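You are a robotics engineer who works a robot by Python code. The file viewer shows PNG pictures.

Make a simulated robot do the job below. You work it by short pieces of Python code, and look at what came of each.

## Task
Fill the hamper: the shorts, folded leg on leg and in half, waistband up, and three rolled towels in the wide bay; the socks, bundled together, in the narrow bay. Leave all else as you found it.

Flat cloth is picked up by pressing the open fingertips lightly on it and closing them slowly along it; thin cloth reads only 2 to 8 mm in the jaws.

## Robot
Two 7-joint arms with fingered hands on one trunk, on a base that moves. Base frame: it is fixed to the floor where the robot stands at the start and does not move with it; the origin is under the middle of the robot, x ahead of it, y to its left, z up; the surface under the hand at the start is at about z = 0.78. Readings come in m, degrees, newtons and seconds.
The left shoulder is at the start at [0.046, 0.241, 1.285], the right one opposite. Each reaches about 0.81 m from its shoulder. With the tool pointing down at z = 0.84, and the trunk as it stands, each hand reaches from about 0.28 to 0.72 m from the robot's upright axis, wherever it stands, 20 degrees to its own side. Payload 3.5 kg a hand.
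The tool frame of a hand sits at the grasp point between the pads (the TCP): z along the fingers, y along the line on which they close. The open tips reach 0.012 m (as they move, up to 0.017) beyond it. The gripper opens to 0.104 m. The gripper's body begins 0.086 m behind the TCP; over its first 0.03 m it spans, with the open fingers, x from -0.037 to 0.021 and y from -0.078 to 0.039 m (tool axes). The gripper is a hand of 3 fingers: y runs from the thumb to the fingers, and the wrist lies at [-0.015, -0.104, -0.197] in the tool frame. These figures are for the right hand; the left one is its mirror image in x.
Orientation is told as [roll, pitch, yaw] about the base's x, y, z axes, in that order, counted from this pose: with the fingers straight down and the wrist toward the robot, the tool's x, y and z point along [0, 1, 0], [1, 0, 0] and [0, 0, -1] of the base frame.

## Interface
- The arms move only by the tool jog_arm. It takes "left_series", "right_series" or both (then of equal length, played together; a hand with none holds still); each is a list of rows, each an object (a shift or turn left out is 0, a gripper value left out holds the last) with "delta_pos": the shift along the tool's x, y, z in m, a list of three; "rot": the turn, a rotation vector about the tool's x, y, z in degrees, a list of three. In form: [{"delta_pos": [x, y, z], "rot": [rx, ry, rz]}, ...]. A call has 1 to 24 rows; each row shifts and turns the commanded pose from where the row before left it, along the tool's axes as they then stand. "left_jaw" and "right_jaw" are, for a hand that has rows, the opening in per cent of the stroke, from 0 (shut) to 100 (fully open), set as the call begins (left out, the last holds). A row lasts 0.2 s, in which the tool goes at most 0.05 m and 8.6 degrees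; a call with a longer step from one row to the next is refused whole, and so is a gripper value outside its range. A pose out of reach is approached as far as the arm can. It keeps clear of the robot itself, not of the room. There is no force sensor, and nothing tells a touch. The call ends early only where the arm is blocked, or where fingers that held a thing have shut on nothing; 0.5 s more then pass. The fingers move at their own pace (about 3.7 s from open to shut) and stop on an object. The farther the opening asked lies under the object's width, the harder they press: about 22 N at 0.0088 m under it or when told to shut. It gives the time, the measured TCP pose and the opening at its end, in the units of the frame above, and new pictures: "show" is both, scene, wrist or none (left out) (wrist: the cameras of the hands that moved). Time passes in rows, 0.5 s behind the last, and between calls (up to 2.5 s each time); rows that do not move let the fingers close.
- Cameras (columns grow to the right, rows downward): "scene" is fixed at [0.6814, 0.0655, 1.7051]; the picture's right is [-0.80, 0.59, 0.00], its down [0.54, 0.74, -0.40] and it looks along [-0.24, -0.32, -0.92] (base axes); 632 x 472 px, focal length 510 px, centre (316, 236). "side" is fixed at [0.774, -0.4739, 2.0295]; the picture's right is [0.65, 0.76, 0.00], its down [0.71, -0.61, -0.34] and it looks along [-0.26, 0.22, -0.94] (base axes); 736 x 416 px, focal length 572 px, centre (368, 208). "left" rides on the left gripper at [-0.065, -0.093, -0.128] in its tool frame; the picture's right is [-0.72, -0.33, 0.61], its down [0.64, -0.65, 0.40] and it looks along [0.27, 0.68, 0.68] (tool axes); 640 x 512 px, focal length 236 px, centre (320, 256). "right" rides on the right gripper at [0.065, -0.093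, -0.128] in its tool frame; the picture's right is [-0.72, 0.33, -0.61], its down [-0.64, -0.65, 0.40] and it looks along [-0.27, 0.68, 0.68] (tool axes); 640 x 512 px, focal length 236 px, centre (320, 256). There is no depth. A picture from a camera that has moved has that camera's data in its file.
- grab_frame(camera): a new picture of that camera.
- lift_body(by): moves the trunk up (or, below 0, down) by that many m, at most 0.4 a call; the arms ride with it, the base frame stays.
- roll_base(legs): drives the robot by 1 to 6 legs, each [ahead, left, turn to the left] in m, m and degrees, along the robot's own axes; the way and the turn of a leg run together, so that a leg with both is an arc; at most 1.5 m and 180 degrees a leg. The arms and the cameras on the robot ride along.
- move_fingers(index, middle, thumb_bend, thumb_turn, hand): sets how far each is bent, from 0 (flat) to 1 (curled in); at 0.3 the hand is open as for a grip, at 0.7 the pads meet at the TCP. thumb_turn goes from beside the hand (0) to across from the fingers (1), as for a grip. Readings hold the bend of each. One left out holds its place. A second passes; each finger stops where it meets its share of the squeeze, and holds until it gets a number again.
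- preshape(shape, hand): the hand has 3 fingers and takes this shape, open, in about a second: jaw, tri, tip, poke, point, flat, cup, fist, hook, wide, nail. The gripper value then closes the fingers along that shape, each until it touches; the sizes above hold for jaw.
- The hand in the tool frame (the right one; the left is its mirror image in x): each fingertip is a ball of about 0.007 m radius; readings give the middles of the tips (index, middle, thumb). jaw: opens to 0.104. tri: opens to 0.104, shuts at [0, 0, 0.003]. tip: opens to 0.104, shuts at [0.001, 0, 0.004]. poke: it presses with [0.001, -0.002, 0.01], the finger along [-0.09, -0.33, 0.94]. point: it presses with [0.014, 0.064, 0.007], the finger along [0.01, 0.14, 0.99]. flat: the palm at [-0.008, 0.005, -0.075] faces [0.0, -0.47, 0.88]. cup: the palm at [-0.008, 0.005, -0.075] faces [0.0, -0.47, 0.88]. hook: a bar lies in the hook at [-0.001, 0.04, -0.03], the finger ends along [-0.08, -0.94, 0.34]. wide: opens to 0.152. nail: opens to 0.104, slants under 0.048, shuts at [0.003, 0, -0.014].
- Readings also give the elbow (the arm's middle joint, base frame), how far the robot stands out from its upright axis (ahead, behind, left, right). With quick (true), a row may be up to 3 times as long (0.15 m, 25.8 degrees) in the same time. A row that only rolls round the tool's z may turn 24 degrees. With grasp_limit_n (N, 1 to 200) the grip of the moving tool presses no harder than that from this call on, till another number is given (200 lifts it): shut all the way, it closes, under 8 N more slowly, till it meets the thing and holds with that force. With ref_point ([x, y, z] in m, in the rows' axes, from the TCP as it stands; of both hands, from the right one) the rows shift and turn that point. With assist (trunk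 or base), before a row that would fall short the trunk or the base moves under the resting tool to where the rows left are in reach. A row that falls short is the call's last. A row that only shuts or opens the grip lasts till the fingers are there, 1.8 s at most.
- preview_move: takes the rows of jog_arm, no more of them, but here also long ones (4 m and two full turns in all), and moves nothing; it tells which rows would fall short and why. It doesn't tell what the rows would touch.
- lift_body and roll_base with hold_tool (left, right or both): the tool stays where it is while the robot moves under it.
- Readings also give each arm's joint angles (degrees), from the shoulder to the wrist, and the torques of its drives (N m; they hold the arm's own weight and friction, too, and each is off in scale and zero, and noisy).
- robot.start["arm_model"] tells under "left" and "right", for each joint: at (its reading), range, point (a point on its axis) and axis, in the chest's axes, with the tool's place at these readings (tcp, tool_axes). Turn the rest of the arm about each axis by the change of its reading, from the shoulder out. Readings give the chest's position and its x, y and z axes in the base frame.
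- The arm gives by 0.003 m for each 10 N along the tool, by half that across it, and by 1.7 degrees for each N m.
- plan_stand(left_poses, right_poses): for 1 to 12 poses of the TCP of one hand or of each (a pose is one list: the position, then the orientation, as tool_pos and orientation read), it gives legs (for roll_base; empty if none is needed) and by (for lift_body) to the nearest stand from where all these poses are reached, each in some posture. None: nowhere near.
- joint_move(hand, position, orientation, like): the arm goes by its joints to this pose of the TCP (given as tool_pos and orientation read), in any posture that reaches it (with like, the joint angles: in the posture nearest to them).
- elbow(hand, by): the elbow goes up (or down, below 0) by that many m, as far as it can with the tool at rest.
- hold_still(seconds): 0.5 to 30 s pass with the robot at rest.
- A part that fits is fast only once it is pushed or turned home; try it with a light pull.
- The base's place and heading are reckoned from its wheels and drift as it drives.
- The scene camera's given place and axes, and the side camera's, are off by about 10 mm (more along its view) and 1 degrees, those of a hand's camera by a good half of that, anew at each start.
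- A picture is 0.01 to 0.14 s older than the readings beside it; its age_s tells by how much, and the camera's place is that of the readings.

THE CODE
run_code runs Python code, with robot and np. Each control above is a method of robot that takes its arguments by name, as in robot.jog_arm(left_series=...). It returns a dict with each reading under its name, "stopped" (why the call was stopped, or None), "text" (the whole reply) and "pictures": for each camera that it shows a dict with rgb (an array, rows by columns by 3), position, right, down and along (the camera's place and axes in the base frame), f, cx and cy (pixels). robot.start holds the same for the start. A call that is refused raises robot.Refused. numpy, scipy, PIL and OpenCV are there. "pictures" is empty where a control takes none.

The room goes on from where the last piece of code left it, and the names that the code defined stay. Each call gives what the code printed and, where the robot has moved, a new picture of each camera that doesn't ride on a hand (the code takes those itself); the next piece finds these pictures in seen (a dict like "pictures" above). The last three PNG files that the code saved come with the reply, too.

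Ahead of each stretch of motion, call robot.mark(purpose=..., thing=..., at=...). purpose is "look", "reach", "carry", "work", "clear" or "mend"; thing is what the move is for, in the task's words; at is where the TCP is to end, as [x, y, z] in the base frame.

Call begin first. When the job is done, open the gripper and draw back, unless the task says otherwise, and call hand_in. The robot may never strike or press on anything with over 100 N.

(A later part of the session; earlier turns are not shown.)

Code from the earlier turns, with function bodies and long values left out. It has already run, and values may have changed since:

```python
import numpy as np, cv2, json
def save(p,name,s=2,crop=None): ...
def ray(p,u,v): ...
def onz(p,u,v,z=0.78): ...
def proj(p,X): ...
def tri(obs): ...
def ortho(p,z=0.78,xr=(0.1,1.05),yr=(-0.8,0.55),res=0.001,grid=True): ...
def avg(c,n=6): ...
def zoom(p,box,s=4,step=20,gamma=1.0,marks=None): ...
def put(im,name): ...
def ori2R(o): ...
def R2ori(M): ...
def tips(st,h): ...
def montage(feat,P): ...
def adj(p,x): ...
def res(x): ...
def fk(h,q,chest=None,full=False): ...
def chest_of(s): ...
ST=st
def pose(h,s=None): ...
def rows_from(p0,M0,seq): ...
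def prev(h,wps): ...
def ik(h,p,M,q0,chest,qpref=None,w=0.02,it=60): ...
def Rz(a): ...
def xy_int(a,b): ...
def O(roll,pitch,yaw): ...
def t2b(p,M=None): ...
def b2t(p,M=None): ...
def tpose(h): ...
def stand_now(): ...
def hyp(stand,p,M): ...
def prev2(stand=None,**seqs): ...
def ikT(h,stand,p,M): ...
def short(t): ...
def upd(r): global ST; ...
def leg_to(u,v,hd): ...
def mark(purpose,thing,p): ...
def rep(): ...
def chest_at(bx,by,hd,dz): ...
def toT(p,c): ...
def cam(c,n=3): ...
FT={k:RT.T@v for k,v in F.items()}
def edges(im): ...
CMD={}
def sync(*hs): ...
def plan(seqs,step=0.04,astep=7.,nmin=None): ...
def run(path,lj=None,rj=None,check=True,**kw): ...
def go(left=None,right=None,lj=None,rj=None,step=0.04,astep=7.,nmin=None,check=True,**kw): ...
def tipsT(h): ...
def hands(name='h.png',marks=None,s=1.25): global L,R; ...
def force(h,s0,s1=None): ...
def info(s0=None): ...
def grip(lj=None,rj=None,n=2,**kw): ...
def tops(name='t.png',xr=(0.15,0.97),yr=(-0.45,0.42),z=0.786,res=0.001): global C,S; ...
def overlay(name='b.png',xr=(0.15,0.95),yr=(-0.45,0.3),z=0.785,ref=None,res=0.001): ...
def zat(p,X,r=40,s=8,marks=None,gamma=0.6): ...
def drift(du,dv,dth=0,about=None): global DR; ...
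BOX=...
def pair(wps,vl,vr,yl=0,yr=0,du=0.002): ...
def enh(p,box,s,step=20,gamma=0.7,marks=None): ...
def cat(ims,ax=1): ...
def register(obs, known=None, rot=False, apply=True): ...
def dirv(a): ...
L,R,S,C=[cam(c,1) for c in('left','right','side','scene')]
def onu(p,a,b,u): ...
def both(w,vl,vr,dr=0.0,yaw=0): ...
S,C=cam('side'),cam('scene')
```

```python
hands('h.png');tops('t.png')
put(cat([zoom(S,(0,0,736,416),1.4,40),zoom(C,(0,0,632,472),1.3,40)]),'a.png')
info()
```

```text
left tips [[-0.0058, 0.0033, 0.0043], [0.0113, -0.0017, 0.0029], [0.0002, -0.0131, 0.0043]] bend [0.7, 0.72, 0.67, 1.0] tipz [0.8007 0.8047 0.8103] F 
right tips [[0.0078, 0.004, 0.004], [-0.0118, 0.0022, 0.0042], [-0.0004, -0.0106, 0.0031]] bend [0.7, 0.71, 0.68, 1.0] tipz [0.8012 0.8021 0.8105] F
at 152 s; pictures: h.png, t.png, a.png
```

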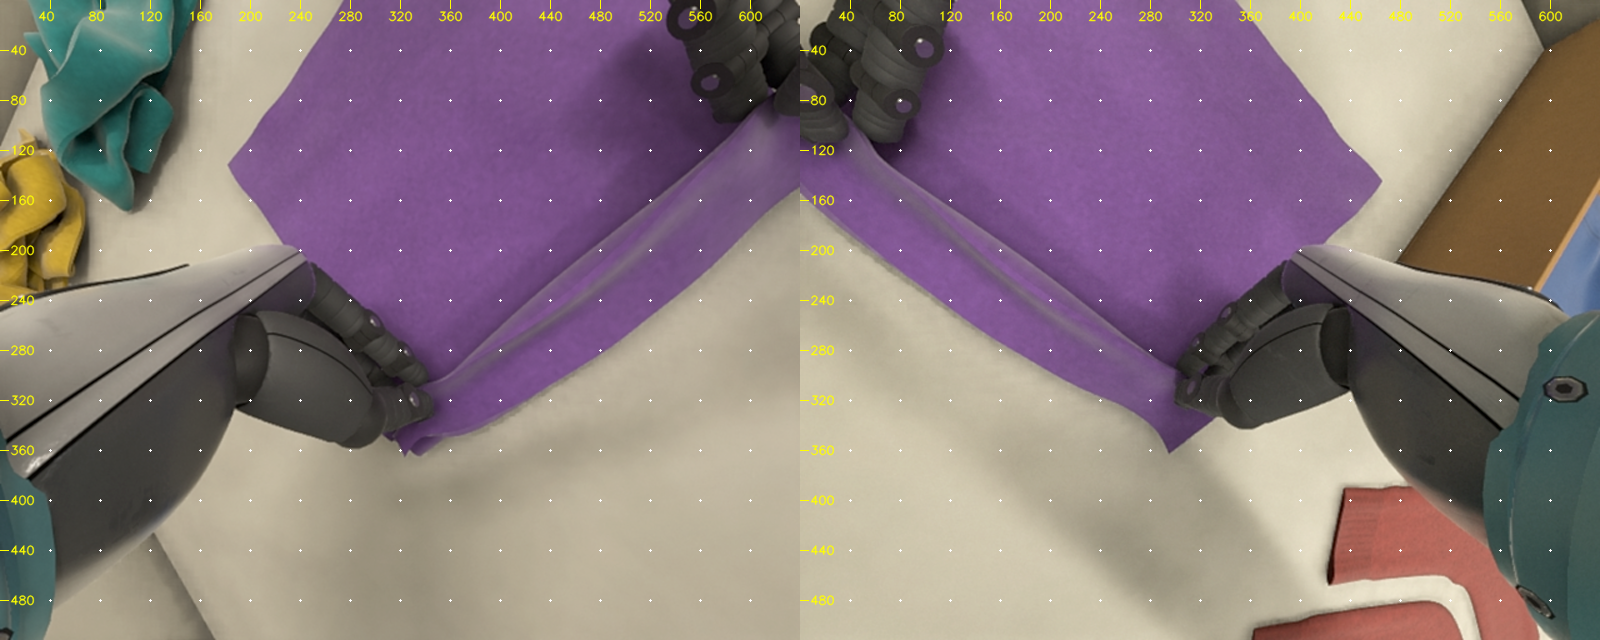

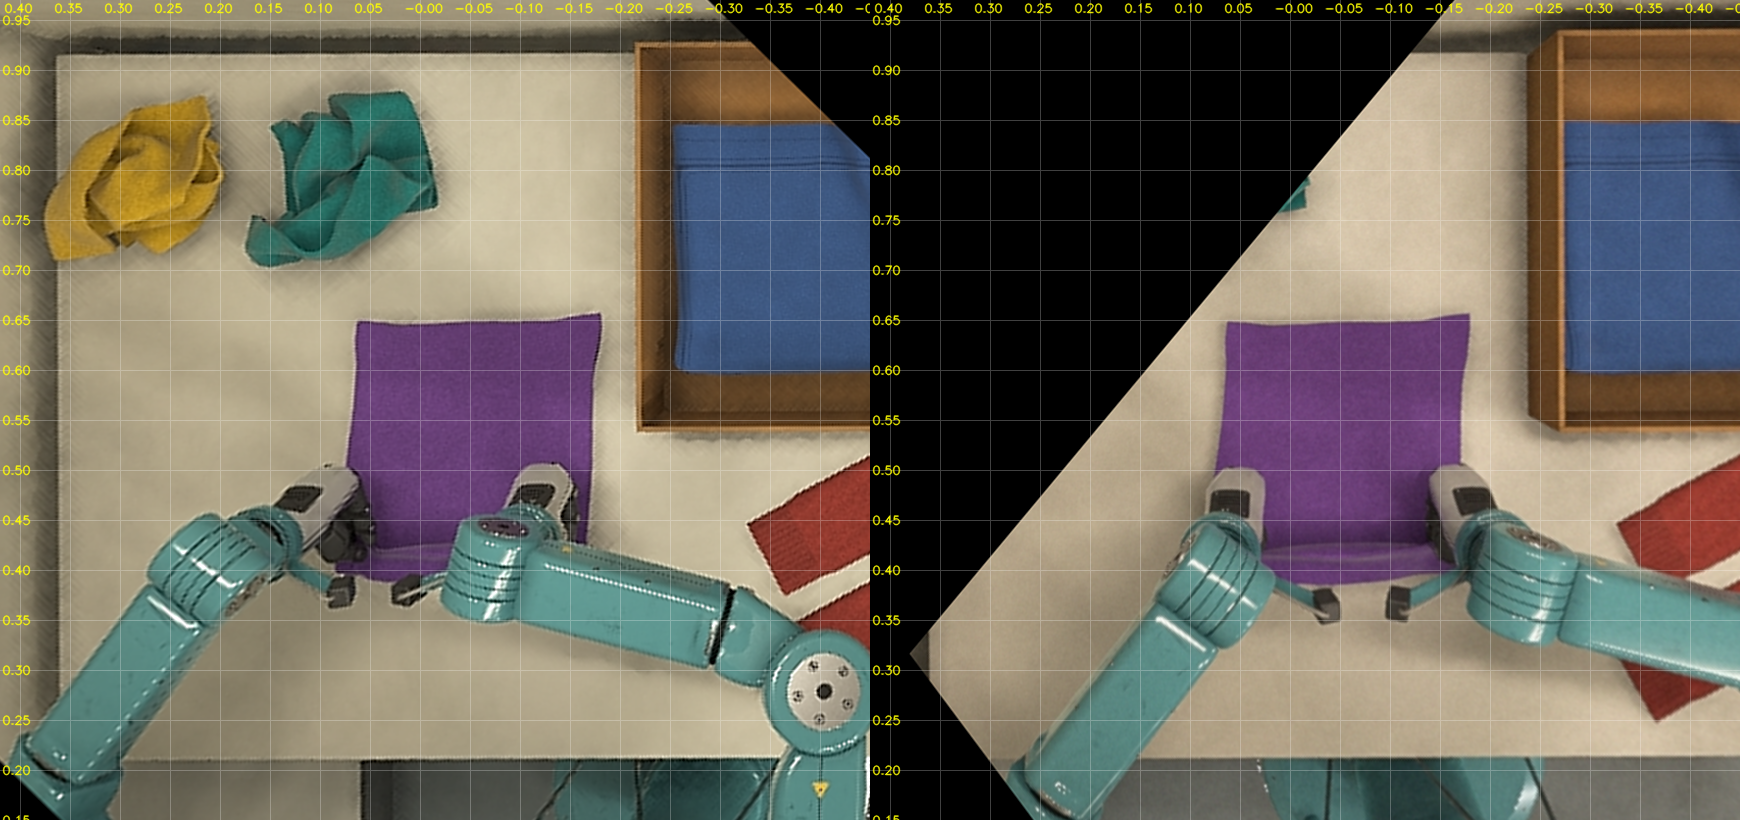

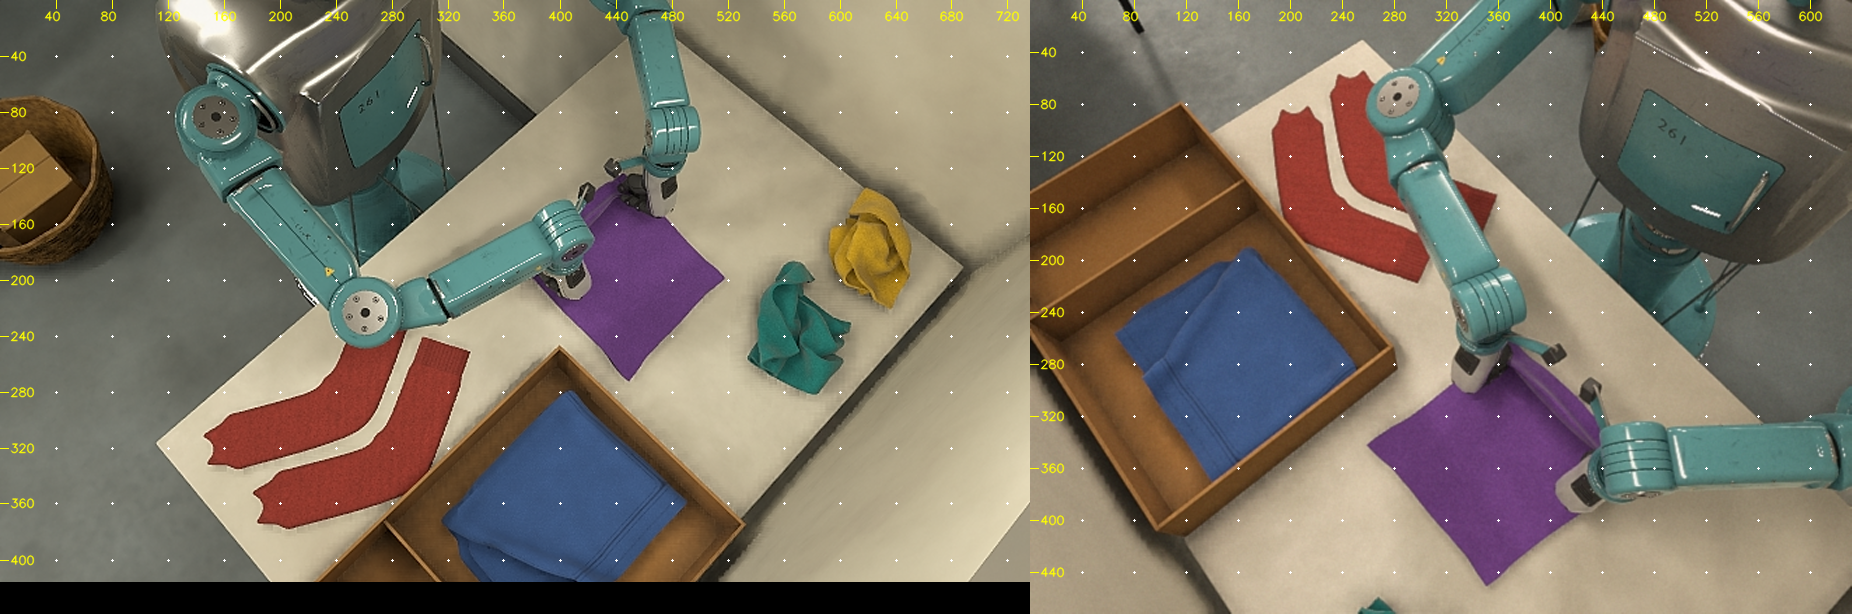

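```python
VC=-0.05
def roll2(w,hs=0.068,rho=12,vc=None,dr=0.0):
    vc=VC if vc is None else vc
    return dict(left=[([u,vc+hs,z],O(-rho,p,0)) for u,z,p in w],right=[([u+dr,vc-hs,z],O(rho,p,0)) for u,z,p in w])
for w in [[(0.42,0.83,10),(0.41,0.81,-20),(0.41,0.81,-35),(0.41,0.81,-45),(0.41,0.81,-55)],[(0.42,0.83,10),(0.42,0.82,40),(0.42,0.82,55),(0.42,0.82,65),(0.42,0.82,75)],[(0.42,0.83,10),(0.47,0.82,40),(0.47,0.82,55),(0.47,0.82,65),(0.47,0.82,75)]]:
    for hs,rho in((0.068,12),(0.075,10),(0.095,0)):
        print(hs,rho,w[-1],short(prev2(None,**roll2(w,hs,rho))))
print(robot.start['arm_model']['left'])
```

```text
0.068 12 (0.41, 0.81, -55) every row is in reach
0.075 10 (0.41, 0.81, -55) every row is in reach
0.095 0 (0.41, 0.81, -55) every row is in reach
0.068 12 (0.42, 0.82, 75) left hand would fall short: row 5 (row 5: the arm is stretched; short by 0.001 m and 8.0 degrees; the last pose is in reach with the trunk moved by -0.15 m; with assist the robot looks for a place from which th
0.075 10 (0.42, 0.82, 75) left hand would fall short: row 5 (row 5: the arm is stretched; short by 0.001 m and 9.0 degrees; the last pose is in reach with the trunk moved by -0.15 m; with assist the robot looks for a place from which th
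0.095 0 (0.42, 0.82, 75) left hand would fall short: row 5 (row 5: the arm is stretched; short by 0.001 m and 10.0 degrees; the last pose is in reach with the trunk moved by -0.15 m; with assist the robot looks for a place from which t
0.068 12 (0.47, 0.82, 75) left hand would fall short: row 4, 5 (row 4: the arm is stretched; short by 0.002 m and 12.0 degrees; the last pose is in reach with the trunk moved by -0.15 m; with assist the robot looks for a place from whic | right hand would fall short: row 5 (row 5: the arm is stretched; short by 0.001 m and 9.0 degrees; the last pose is in reach with the trunk moved by -0.15 m; with assist the robot looks for a place from which t
0.075 10 (0.47, 0.82, 75) left hand would fall short: row 4, 5 (row 4: the arm is stretched; short by 0.001 m and 12.0 degrees; the last pose is in reach with the trunk moved by -0.2 m; with assist the robot looks for a place from which | right hand would fall short: row 5 (row 5: the arm is stretched; short by 0.0 m and 10.0 degrees; the last pose is in reach with the trunk moved by -0.15 m; with assist the robot looks for a place from which th
0.095 0 (0.47, 0.82, 75) left hand would fall short: row 3, 4, 5 (row 3: the arm is stretched; short by 0.001 m and 3.0 degrees; the last pose is in reach with the trunk moved by -0.2 m; with assist the robot looks for a place from whi | right hand would fall short: row 5 (row 5: the arm is stretched; short by 0.002 m and 12.0 degrees; the last pose is in reach with the trunk moved by -0.2 m; with assist the robot looks for a place from which t
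{'at': [32.86, -6.81, -47.64, 115.75, -11.74, -114.58, 42.16], 'range': [[-66.0, 170.0], [-23.0, 147.0], [-147.0, 147.0], [2.0, 144.0], [-164.0, 164.0], [-115.0, 115.0], [-172.0, 172.0]], 'point': [[0.02, 0.1735, 0.0], [0.02, 0.2405, 0.0], [0.0687, 0.2298, -0.0755], [0.1974, 0.1837, -0.2389], [0.2385, 0.1171, -0.1875], [0.2826, 0.0018, -0.044], [0.3188, 0.0017, -0.0854]], 'axis': [[0.0, -1.0, 0.0], [0.84, 0.0, 0.5426], [-0.5387, 0.1186, 0.8341], [-0.6641, -0.6691, -0.3337], [-0.2329, 0.6092, -0.758], [-0.5056, -0.7417, -0.4408], [-0.6586, 0.0018, 0.7525]], 'slides': [False, False, False, False, False, False, False], 'tcp': [0.4012, -0.0137, -0.2331], 'tool_axes': [[0.0006, 1.0, -0.0018], [0.9973, -0.0005, 0.0732], [0.0732, -0.0018, -0.9973]]}
at 152 s; pictures: scene, side
```

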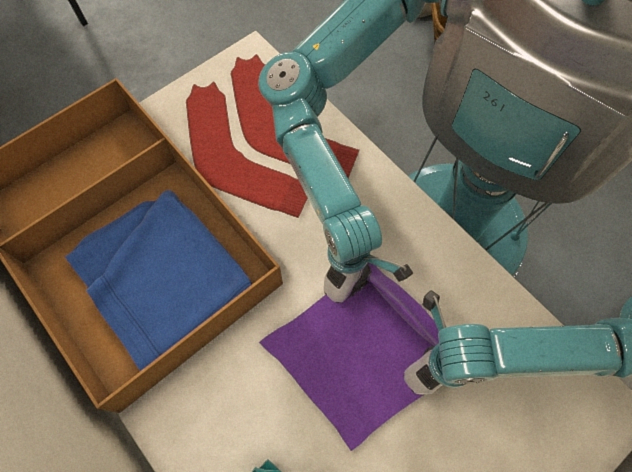

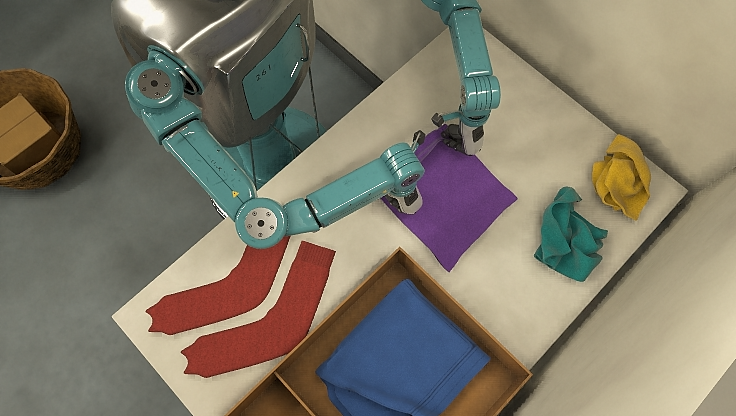

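```python
def hold_path(path,n0):
    return {h:[CMD[h]]*n0+list(path[h]) for h in path}
mark('work','purple towel',[0.425,-0.05,0.845])
seqs=dict(left=[([0.443,0.045,0.826],O(0,34,0)),([0.44,0.04,0.845],O(-3,25,0)),([0.42,0.02,0.848],O(-11,-10,0))],
          right=[([0.445,-0.1455,0.826],O(0,34,0)),([0.442,-0.14,0.845],O(3,25,0)),([0.42,-0.12,0.848],O(11,-10,0))])
p=plan(seqs,step=[0.005,0.012,0.03],astep=7.5)
print(len(p['left']))
r=run(hold_path(p,2),55,55)
rep()
hands('h.png');tops('t.png',xr=(0.25,0.75),yr=(-0.3,0.2),res=0.0007)
```

```text
10
left err mm [-0.2 -0.3  0.2] ang 0.3 gap 0.0568 at [0.4198 0.0197 0.8482]
right err mm [-0.9  0.9  0.5] ang 0.3 gap 0.0574 at [ 0.4191 -0.1191  0.8485]
left [0.4198 0.0197 0.8482] [-11.2 -10.2  -0.1] gap 0.0568 q [65.7, 48.0, -71.3, 125.6, 27.8, -64.9, 69.9] elbow [0.12 0.3  1.  ]
right [ 0.4191 -0.1191  0.8485] [11.  -9.8  0.2] gap 0.0574 q [80.1, 22.4, -91.5, 123.3, 20.3, -99.7, 109.7] elbow [ 0.37 -0.44  1.02]
stand [-0.057 -0.19  12.055 -0.159] t 156.3
at 156 s; pictures: scene, side, h.png, t.png
```

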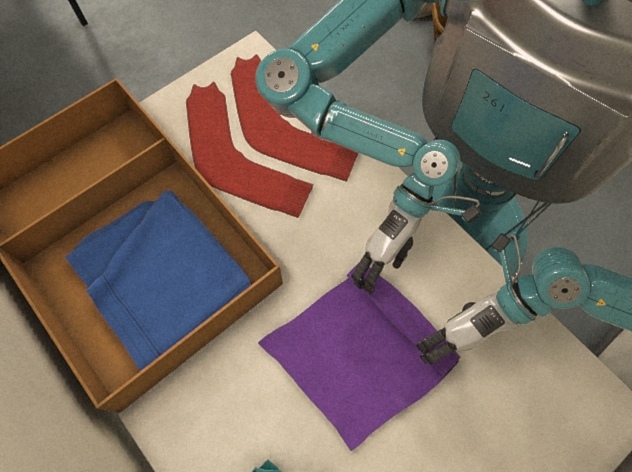

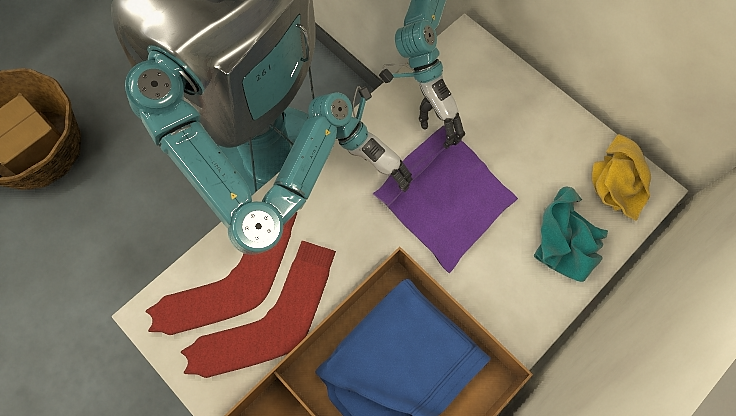

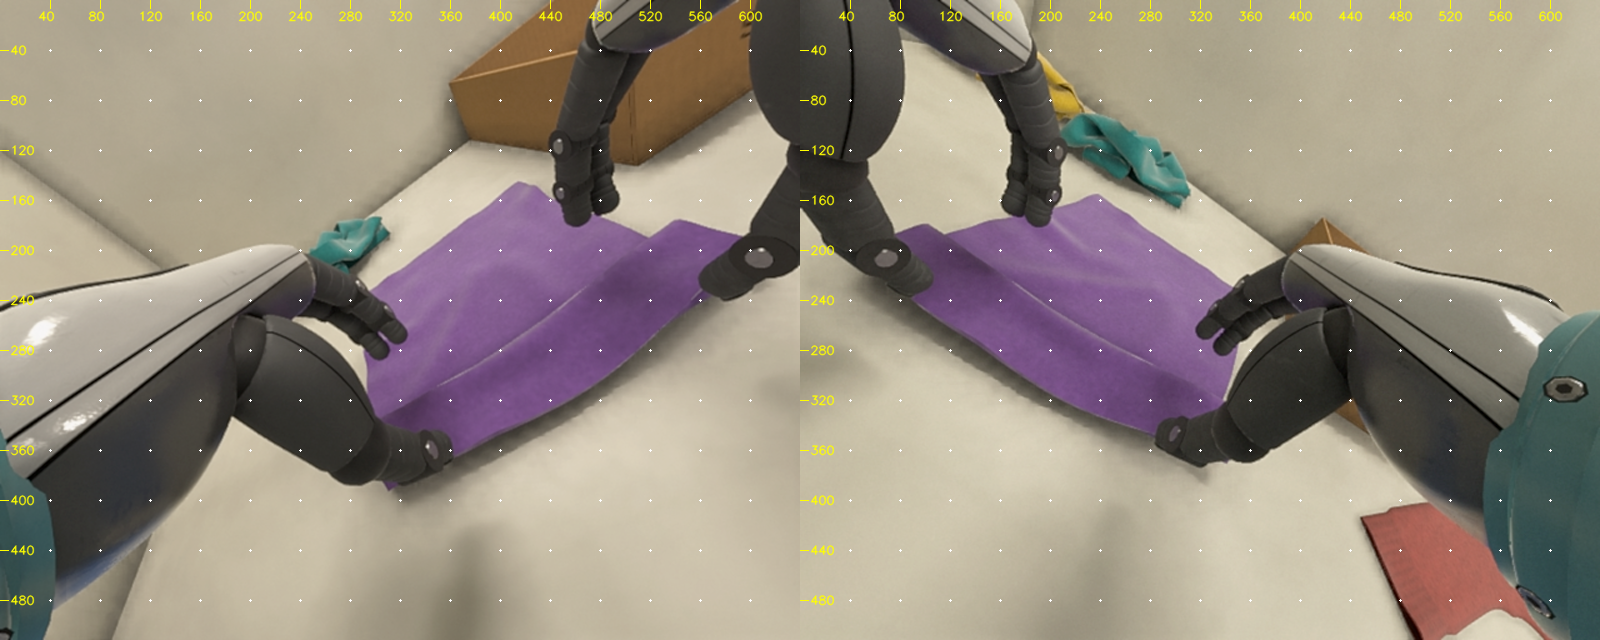

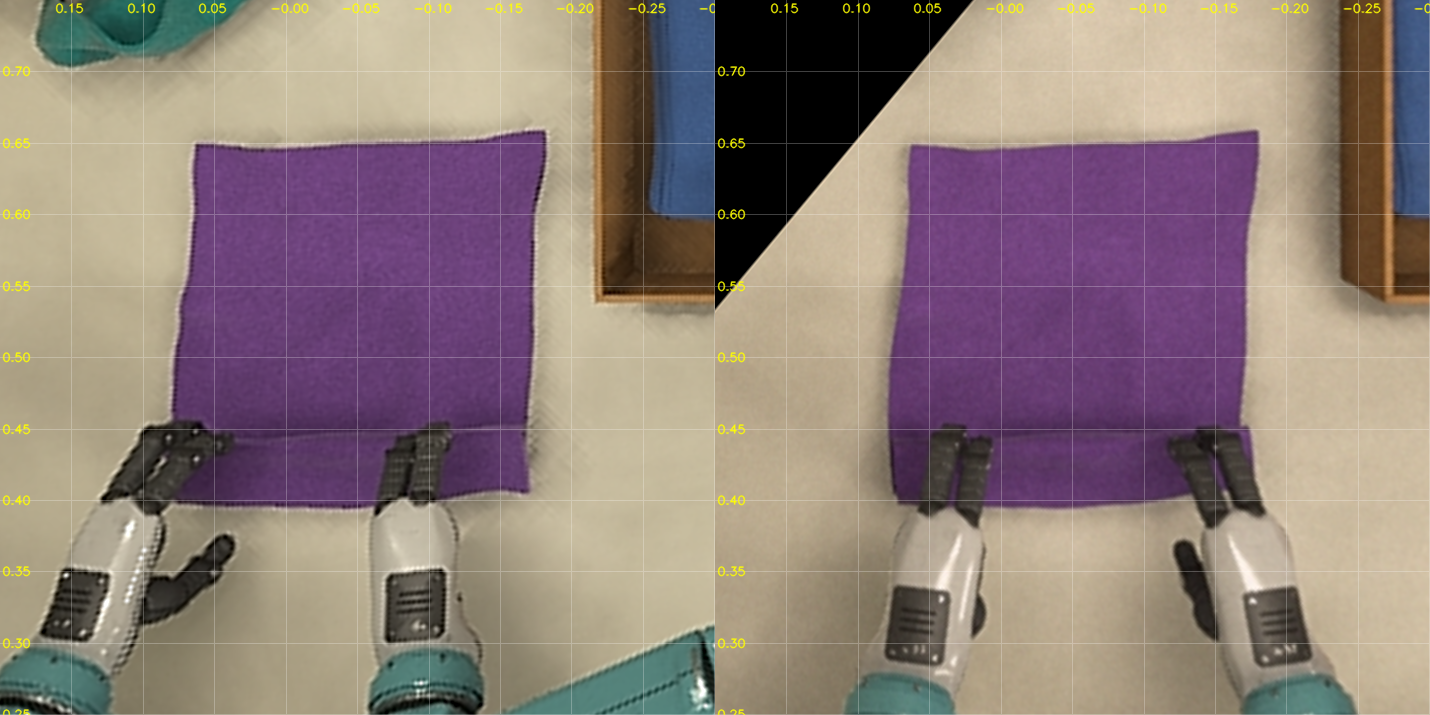

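```python
put(cat([enh(L,(260,140,640,420),2.4),enh(R,(20,140,400,420),2.4)]),'a.png')
put(cat([zat(C,[0.42,-0.17,0.79],40,9),zat(C,[0.42,0.07,0.79],40,9)]),'b.png')
put(cat([zat(S,[0.42,-0.17,0.79],40,9),zat(S,[0.42,0.07,0.79],40,9)]),'c.png')
print(ST['text'])
```

```text
time_s: 156.3
left_tool_pos: [0.4164, 0.0341, 0.8482]
left_orientation: [-11.2, -10.2, 3.0]
left_finger_gap: 0.0568
left_shape: jaw
left_bend: [0.48, 0.48, 0.49, 1.0]
left_fingertips: [[-0.0063, 0.036, 0.0033], [0.0109, 0.0357, 0.0032], [0.0, -0.0363, 0.0032]]
left_joint angles: [65.7, 48.0, -71.3, 125.6, 27.8, -64.9, 69.9]
left_joint torques: [9.12, 1.01, 4.31, 1.92, -0.28, 0.27, 0.06]
left_elbow: [0.105, 0.3, 1.0]
right_tool_pos: [0.4234, -0.1046, 0.8485]
right_orientation: [11.0, -9.8, 3.3]
right_finger_gap: 0.0574
right_shape: jaw
right_bend: [0.47, 0.48, 0.49, 1.0]
right_fingertips: [[0.0058, 0.0359, 0.0032], [-0.0107, 0.0365, 0.0046], [-0.0003, -0.0362, 0.0036]]
right_joint angles: [80.1, 22.4, -91.5, 123.3, 20.3, -99.7, 109.7]
right_joint torques: [12.18, -0.43, 5.74, 3.23, -0.6, 0.02, 0.11]
right_elbow: [0.388, -0.427, 1.016]
left joints allow a turn about the tool's z of: [40.0, -110.0]
right joints allow a turn about the tool's z of: [60.0, -100.0]
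trunk travel left (down, up): [-0.22, 0.534]
robot x, y, heading: [-0.0486, -0.2017, 15.2]
stands out: [0.58, 0.24, 0.52, 0.38]
chest position: [0.0233, -0.185, 1.1266]
chest axes: [[0.946, 0.2553, -0.1998], [-0.2605, 0.9655, 0.0], [0.1929, 0.0521, 0.9798]]
at 156 s; pictures: a.png, b.png, c.png
```

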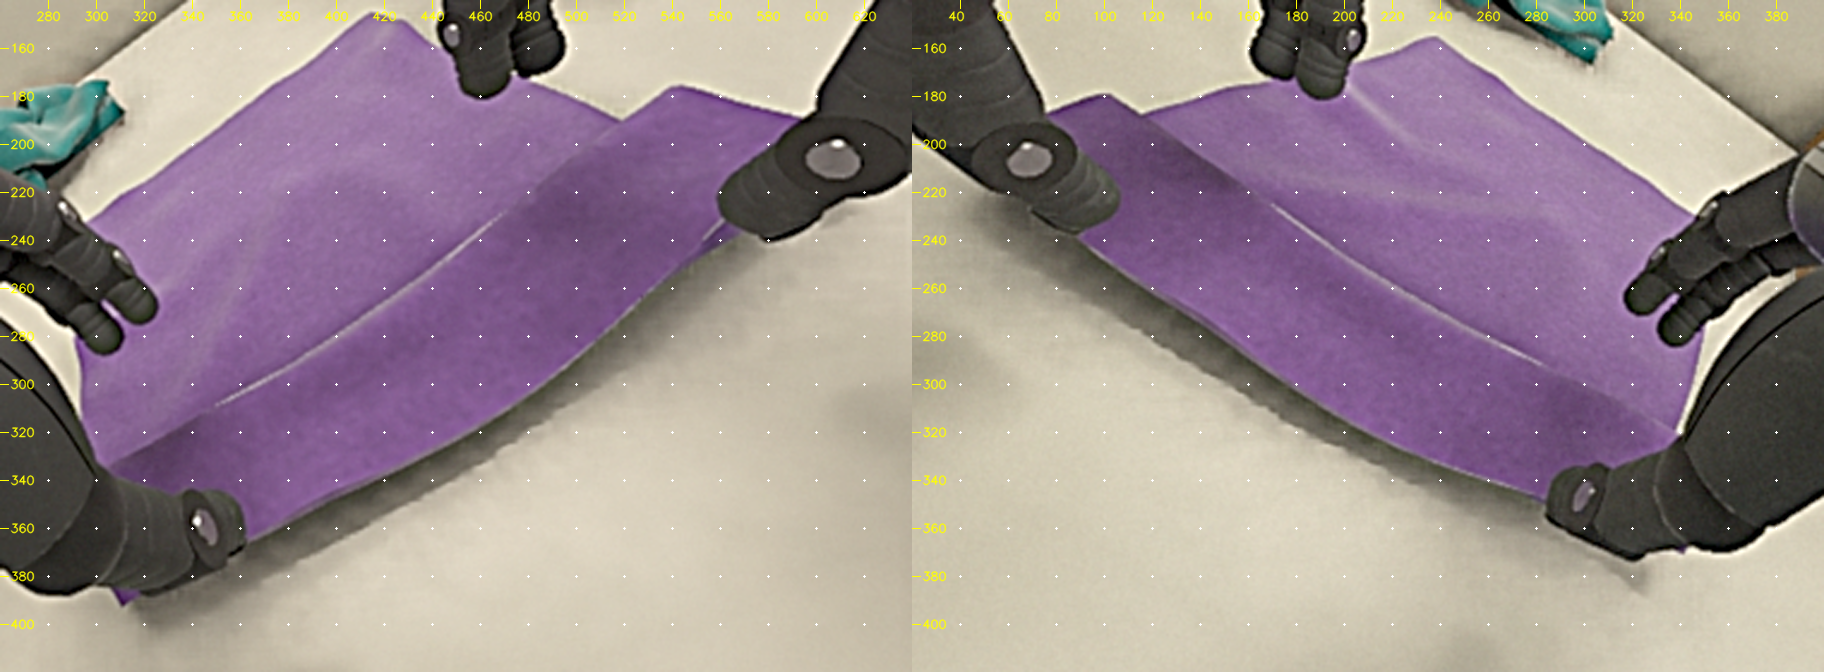

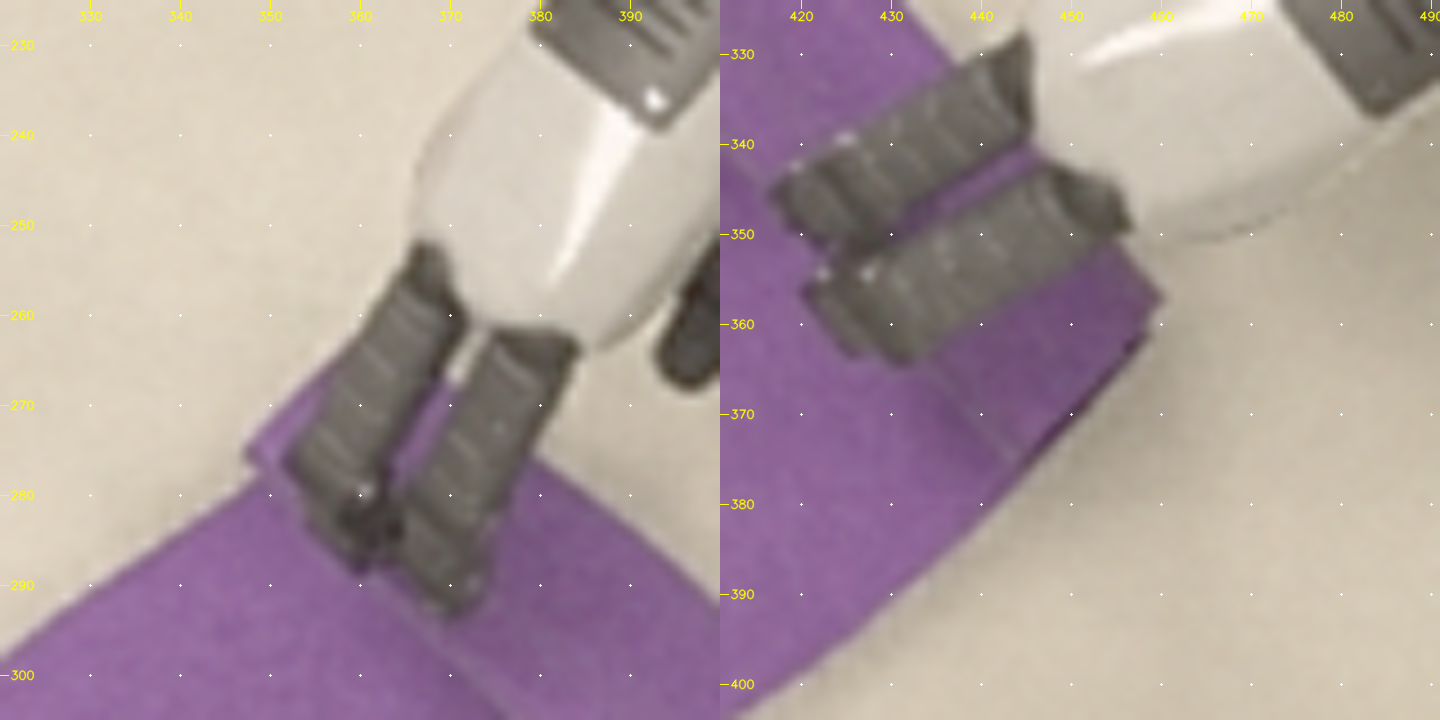

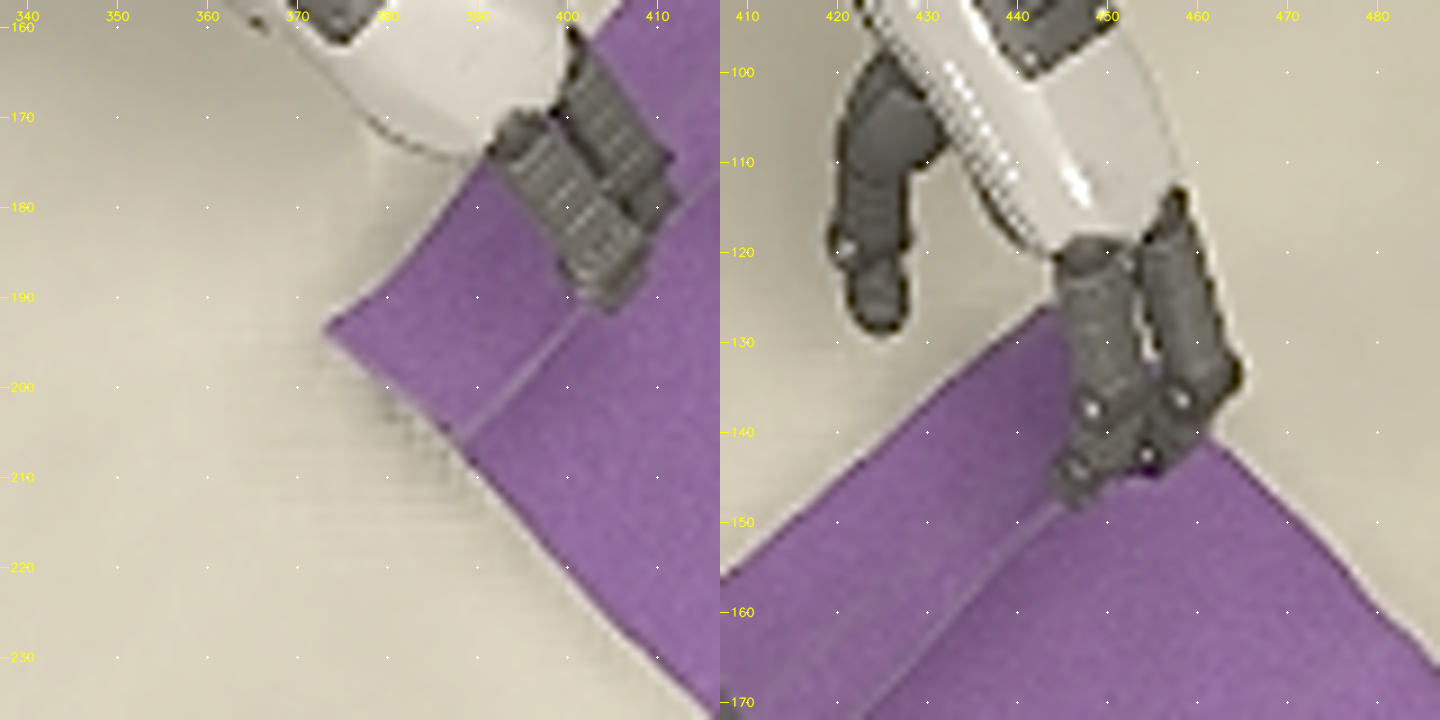

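```python
print(tri([(L,542,176),(C,347.5,275.5),(S,388,205.5)]))
print(tri([(R,101,179),(C,444,377)]))
print(tri([(L,311,392),(C,460,357)]))
# curve stereo: tail edge and ridge
def stereo(pa,pts_a,pb,pts_b):
    pb_=np.array(pts_b,float);t=np.r_[0,np.cumsum(np.linalg.norm(np.diff(pb_,axis=0),axis=1))];tt=np.linspace(0,t[-1],200)
    B=np.c_[np.interp(tt,t,pb_[:,0]),np.interp(tt,t,pb_[:,1])]
    for a in pts_a:
        best=min((tri([(pa,*a),(pb,*b)]) for b in B),key=lambda x:x[1][0]);print(best[0].round(4),best[1])
for z in(0.79,0.80,0.81):
    print(z,'tail',[onz(L,*a,z).round(3)[:2].tolist() for a in[(380,357),(460,316),(540,250)]],[onz(R,*a,z).round(3)[:2].tolist() for a in[(100,246),(180,303),(280,346)]])
    print(z,'ridge',[onz(L,*a,z).round(3)[:2].tolist() for a in[(350,309),(420,266),(470,228)]],[onz(R,*a,z).round(3)[:2].tolist() for a in[(170,225),(220,260),(280,290)]])
for st in[(-0.057,-0.19,12,-0.159),(-0.03,-0.22,15,-0.16),(-0.03,-0.24,20,-0.2)]:
  for p in(-35,-10,30,60):
    print(st,p,ikT('left',st,[0.42,0.02,0.81],O(-11,p,0)),ikT('right',st,[0.42,-0.12,0.81],O(11,p,0))[1:3])
```

```text
(array([ 0.45447053, -0.17041094,  0.80373738]), [0.0025, 0.0023, 0.0004])
(array([0.44750695, 0.07795511, 0.80131984]), [0.0016, 0.0016])
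(array([0.40031951, 0.07163536, 0.79513619]), [0.0009, 0.0009])
0.79 tail [[0.399, 0.012], [0.396, -0.053], [0.409, -0.126]] [[0.402, 0.034], [0.396, -0.036], [0.408, -0.12]]
0.79 ridge [[0.453, 0.017], [0.453, -0.057], [0.459, -0.112]] [[0.454, 0.021], [0.451, -0.034], [0.46, -0.097]]
0.8 tail [[0.394, 0.01], [0.392, -0.051], [0.403, -0.119]] [[0.397, 0.028], [0.391, -0.039], [0.402, -0.118]]
0.8 ridge [[0.445, 0.015], [0.445, -0.055], [0.451, -0.107]] [[0.446, 0.015], [0.443, -0.037], [0.451, -0.096]]
0.81 tail [[0.389, 0.008], [0.387, -0.049], [0.398, -0.113]] [[0.391, 0.022], [0.385, -0.041], [0.396, -0.116]]
0.81 ridge [[0.437, 0.013], [0.437, -0.053], [0.442, -0.101]] [[0.437, 0.01], [0.435, -0.039], [0.442, -0.095]]
(-0.057, -0.19, 12, -0.159) -35 (array([  6.,  16., -20., 123.,   6., -39.,  17.]), np.float64(0.0002), array([-0.04,  0.13,  0.83]), array([0.23, 0.07, 0.91])) (np.float64(0.0001), array([-0.02, -0.3 ,  0.86]))
(-0.057, -0.19, 12, -0.159) -10 (array([ 24.,  16., -22., 121.,  16., -77.,  23.]), np.float64(0.0), array([0.05, 0.15, 0.84]), array([0.28, 0.07, 0.98])) (np.float64(0.0), array([ 0.06, -0.28,  0.85]))
(-0.057, -0.19, 12, -0.159) 30 (array([  49.,    3.,  -20.,   88.,   25., -113.,   21.]), np.float64(0.0), array([0.18, 0.11, 0.9 ]), array([0.42, 0.07, 1.03])) (np.float64(0.0021), array([ 0.2 , -0.26,  0.89]))
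(-0.057, -0.19, 12, -0.159) 60 (array([  72.,   -2.,  -30.,   36.,   38., -115.,   19.]), np.float64(0.0001), array([0.25, 0.1 , 1.  ]), array([0.53, 0.07, 1.  ])) (np.float64(0.0371), array([ 0.3 , -0.25,  0.99]))
(-0.03, -0.22, 15, -0.16) -35 (array([  4.,  21., -19., 125.,  11., -38.,  17.]), np.float64(0.0002), array([-0.04,  0.13,  0.84]), array([0.23, 0.07, 0.91])) (np.float64(0.0), array([ 0.01, -0.34,  0.85]))
(-0.03, -0.22, 15, -0.16) -10 (array([ 23.,  20., -22., 123.,  21., -76.,  22.]), np.float64(0.0), array([0.05, 0.15, 0.85]), array([0.28, 0.07, 0.98])) (np.float64(0.0), array([ 0.07, -0.3 ,  0.85]))
(-0.03, -0.22, 15, -0.16) 30 (array([  47.,    6.,  -21.,   92.,   28., -115.,   20.]), np.float64(0.0), array([0.18, 0.11, 0.9 ]), array([0.42, 0.07, 1.03])) (np.float64(0.0109), array([ 0.21, -0.28,  0.88]))
(-0.03, -0.22, 15, -0.16) 60 (array([  72.,    5.,  -44.,   46.,   54., -115.,   24.]), np.float64(0.0), array([0.26, 0.11, 0.99]), array([0.53, 0.07, 1.  ])) (np.float64(0.0581), array([ 0.32, -0.26,  0.98]))
(-0.03, -0.24, 20, -0.2) -35 (array([ 14.,  23., -22., 128.,  16., -45.,  18.]), np.float64(0.0002), array([-0.03,  0.13,  0.8 ]), array([0.23, 0.07, 0.91])) (np.float64(0.0), array([ 0.04, -0.36,  0.81]))
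(-0.03, -0.24, 20, -0.2) -10 (array([ 33.,  18., -24., 124.,  26., -83.,  22.]), np.float64(0.0), array([0.07, 0.14, 0.82]), array([0.28, 0.07, 0.98])) (np.float64(0.0), array([ 0.11, -0.31,  0.81]))
(-0.03, -0.24, 20, -0.2) 30 (array([  58.,    8.,  -29.,   90.,   39., -115.,   26.]), np.float64(0.0), array([0.19, 0.13, 0.89]), array([0.42, 0.07, 1.03])) (np.float64(0.0509), array([ 0.21, -0.28,  0.83]))
(-0.03, -0.24, 20, -0.2) 60 (array([  82.,    2.,  -54.,   42.,   64., -115.,   23.]), np.float64(0.0), array([0.26, 0.1 , 0.99]), array([0.53, 0.07, 1.  ])) (np.float64(0.0994), array([ 0.37, -0.25,  1.  ]))
at 156 s; pictures: none, as the robot has not moved
```

```python
import re
def maxp(st,u,hs=0.07,rho=11,z=0.822):
    ps=[30,45,50,55,60,65,70,75,80]
    out=[]
    for h in('left','right'):
        w=roll2([(u,z,p) for p in ps],hs,rho)[h]
        t=prev2(st,**{h:w});m=re.search(r'fall short: row (\d+)',t)
        out.append(ps[int(m.group(1))-2] if m and int(m.group(1))>1 else (0 if m else 80))
    return out
for st in[(-0.057,-0.19,12,-0.159),(-0.04,-0.23,12,-0.159),(-0.02,-0.23,15,-0.159),(0.0,-0.23,15,-0.159),(0.0,-0.22,22,-0.159),(-0.02,-0.23,15,-0.2),(0.02,-0.22,22,-0.159)]:
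    print(st,maxp(st,0.43),maxp(st,0.47),short(prev2(st,**roll2([(0.42,0.81,-20),(0.41,0.81,-35)],0.07,11)))[:150])
```

```text
(-0.057, -0.19, 12, -0.159) [65, 80] [55, 65] every row is in reach
(-0.04, -0.23, 12, -0.159) [70, 75] [55, 65] every row is in reach
(-0.02, -0.23, 15, -0.159) [70, 80] [60, 75] every row is in reach
(0.0, -0.23, 15, -0.159) [75, 80] [65, 80] right hand would fall short: row 2 (row 2: the arm would meet the robot's body; short by 0.005 m and 7.0 degrees; the last pose is in reach with the t
(0.0, -0.22, 22, -0.159) [65, 80] [55, 80] right hand would fall short: row 2 (row 2: the arm would meet the robot's body; short by 0.006 m and 9.0 degrees; the last pose is in reach with the t
(-0.02, -0.23, 15, -0.2) [75, 80] [60, 80] every row is in reach
(0.02, -0.22, 22, -0.159) [75, 80] [60, 80] right hand would fall short: row 1, 2 (row 1: the arm would meet the robot's body; short by 0.007 m and 1.0 degrees; the last pose is in reach with th
at 156 s; pictures: scene, side
```

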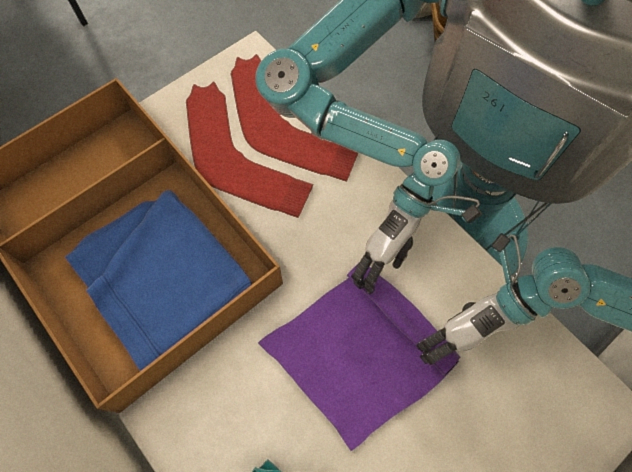

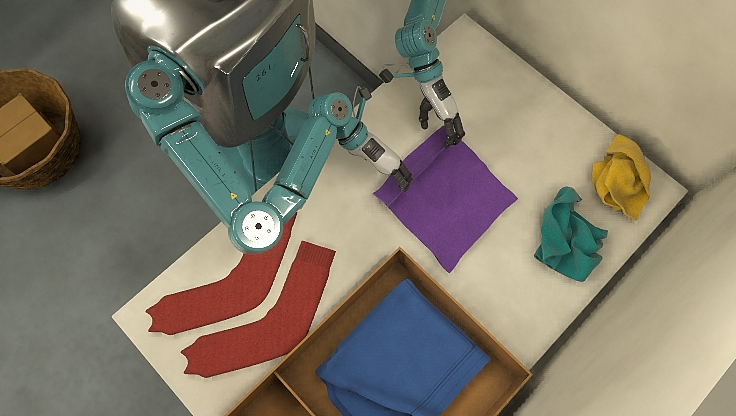

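```python
st=(-0.025,-0.235,14,-0.159)
VL,VR=0.036,-0.152
w=[(0.61,0.83,-2),(0.61,0.792,-2),(0.59,0.86,-8),(0.56,0.98,-25),(0.60,1.09,-40),(0.67,1.13,-45),(0.67,1.10,-42),(0.60,1.02,-33),(0.5,0.93,-20),(0.42,0.86,-5),(0.40,0.84,10),(0.43,0.815,60)]
print(prev2(st,**both(w,VL,VR)))
print(leg_to(*st[:3]))
print(FT,BOX)
```

```text
every row is in reach
left fingertips at the last pose, as now bent (base frame): [[0.415, 0.073, 0.781], [0.415, 0.09, 0.781], [0.38, 0.078, 0.845]]
right fingertips at the last pose, as now bent (base frame): [[0.419, -0.103, 0.781], [0.42, -0.12, 0.781], [0.384, -0.11, 0.844]]
[0.021533644108751224, -0.050974036336251256, 1.9446784421085006]
{'tablecorner': array([ 0.21440889, -0.77284368,  0.78147548]), 'hemRo': array([ 0.21999078, -0.27864019,  0.78591092]), 'hemRi': array([0.22040181, 0.00366818, 0.78533459]), 'hemLi': array([0.21939094, 0.07361761, 0.78506682]), 'crotch': array([0.40759019, 0.03863473, 0.78397964]), 'waistR': array([ 0.69773986, -0.15687208,  0.78755193]), 'waistR2': array([ 0.65978293, -0.15628255,  0.78720387]), 'fly': array([0.63428582, 0.04078836, 0.78555759]), 'bNL': array([ 0.55531751, -0.2391192 ,  0.87957532]), 'bFL': array([ 0.91260493, -0.23813357,  0.87894853]), 's1a': array([ 0.24762089, -0.36642909,  0.78625389]), 's1b': array([ 0.31612802, -0.32620752,  0.78536539]), 's2a': array([ 0.37554884, -0.36456818,  0.7861249 ]), 's2b': array([ 0.44506378, -0.32572921,  0.78462843]), 'bNLb': array([ 0.55542252, -0.23906131,  0.78332356]), 'hemLo': array([0.21347612, 0.35868393, 0.785     ]), 'waistL': array([0.69493901, 0.24023674, 0.785     ]), 'waistL2': array([0.65507328, 0.24064148, 0.785     ])} [[0.555, -0.239, 0.8795], [0.913, -0.238, 0.8795], [0.561, -0.586, 0.8795], [0.908, -0.586, 0.8795], [0.556, -0.772, 0.8795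], [0.914, -0.772, 0.8795]]
at 156 s; pictures: scene, side
```

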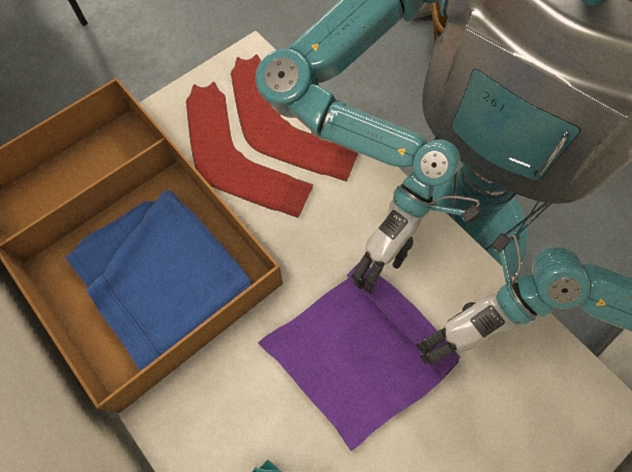

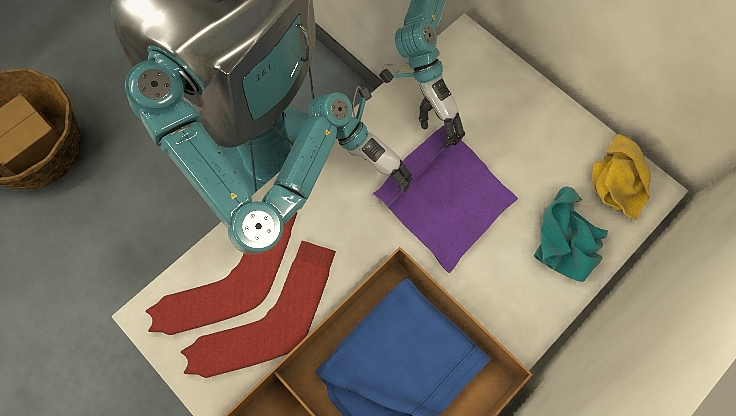

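```python
mark('reach','purple towel',[0.61,-0.058,0.83])
r=upd(robot.roll_base(legs=[leg_to(-0.025,-0.235,14)]));sync()
go(**both([(0.607,0.832,-2)],VL,VR,dr=0.005),lj=40,rj=40)
rep()
hands('h.png');tops('t.png',xr=(0.35,0.85),yr=(-0.3,0.2),res=0.0007)
```

```text
left err mm [-0.1  0.2  0.4] ang 0.1 gap 0.0425 at [0.6069 0.0362 0.8324]
right err mm [-0.6  0.1  0.2] ang 0.4 gap 0.041 at [ 0.6114 -0.1519  0.8322]
left [0.6069 0.0362 0.8324] [-0.1 -2.  -0. ] gap 0.0425 q [80.8, 24.6, -74.1, 74.3, 46.7, -59.3, 39.3] elbow [0.25 0.18 1.03]
right [ 0.6114 -0.1519  0.8322] [ 0.1 -1.9  0.4] gap 0.041 q [86.1, 16.1, -85.8, 80.7, 36.9, -80.3, 82.2] elbow [ 0.42 -0.43  1.05]
stand [-0.025 -0.238 13.855 -0.159] t 159.1
at 159 s; pictures: scene, side, h.png, t.png
```

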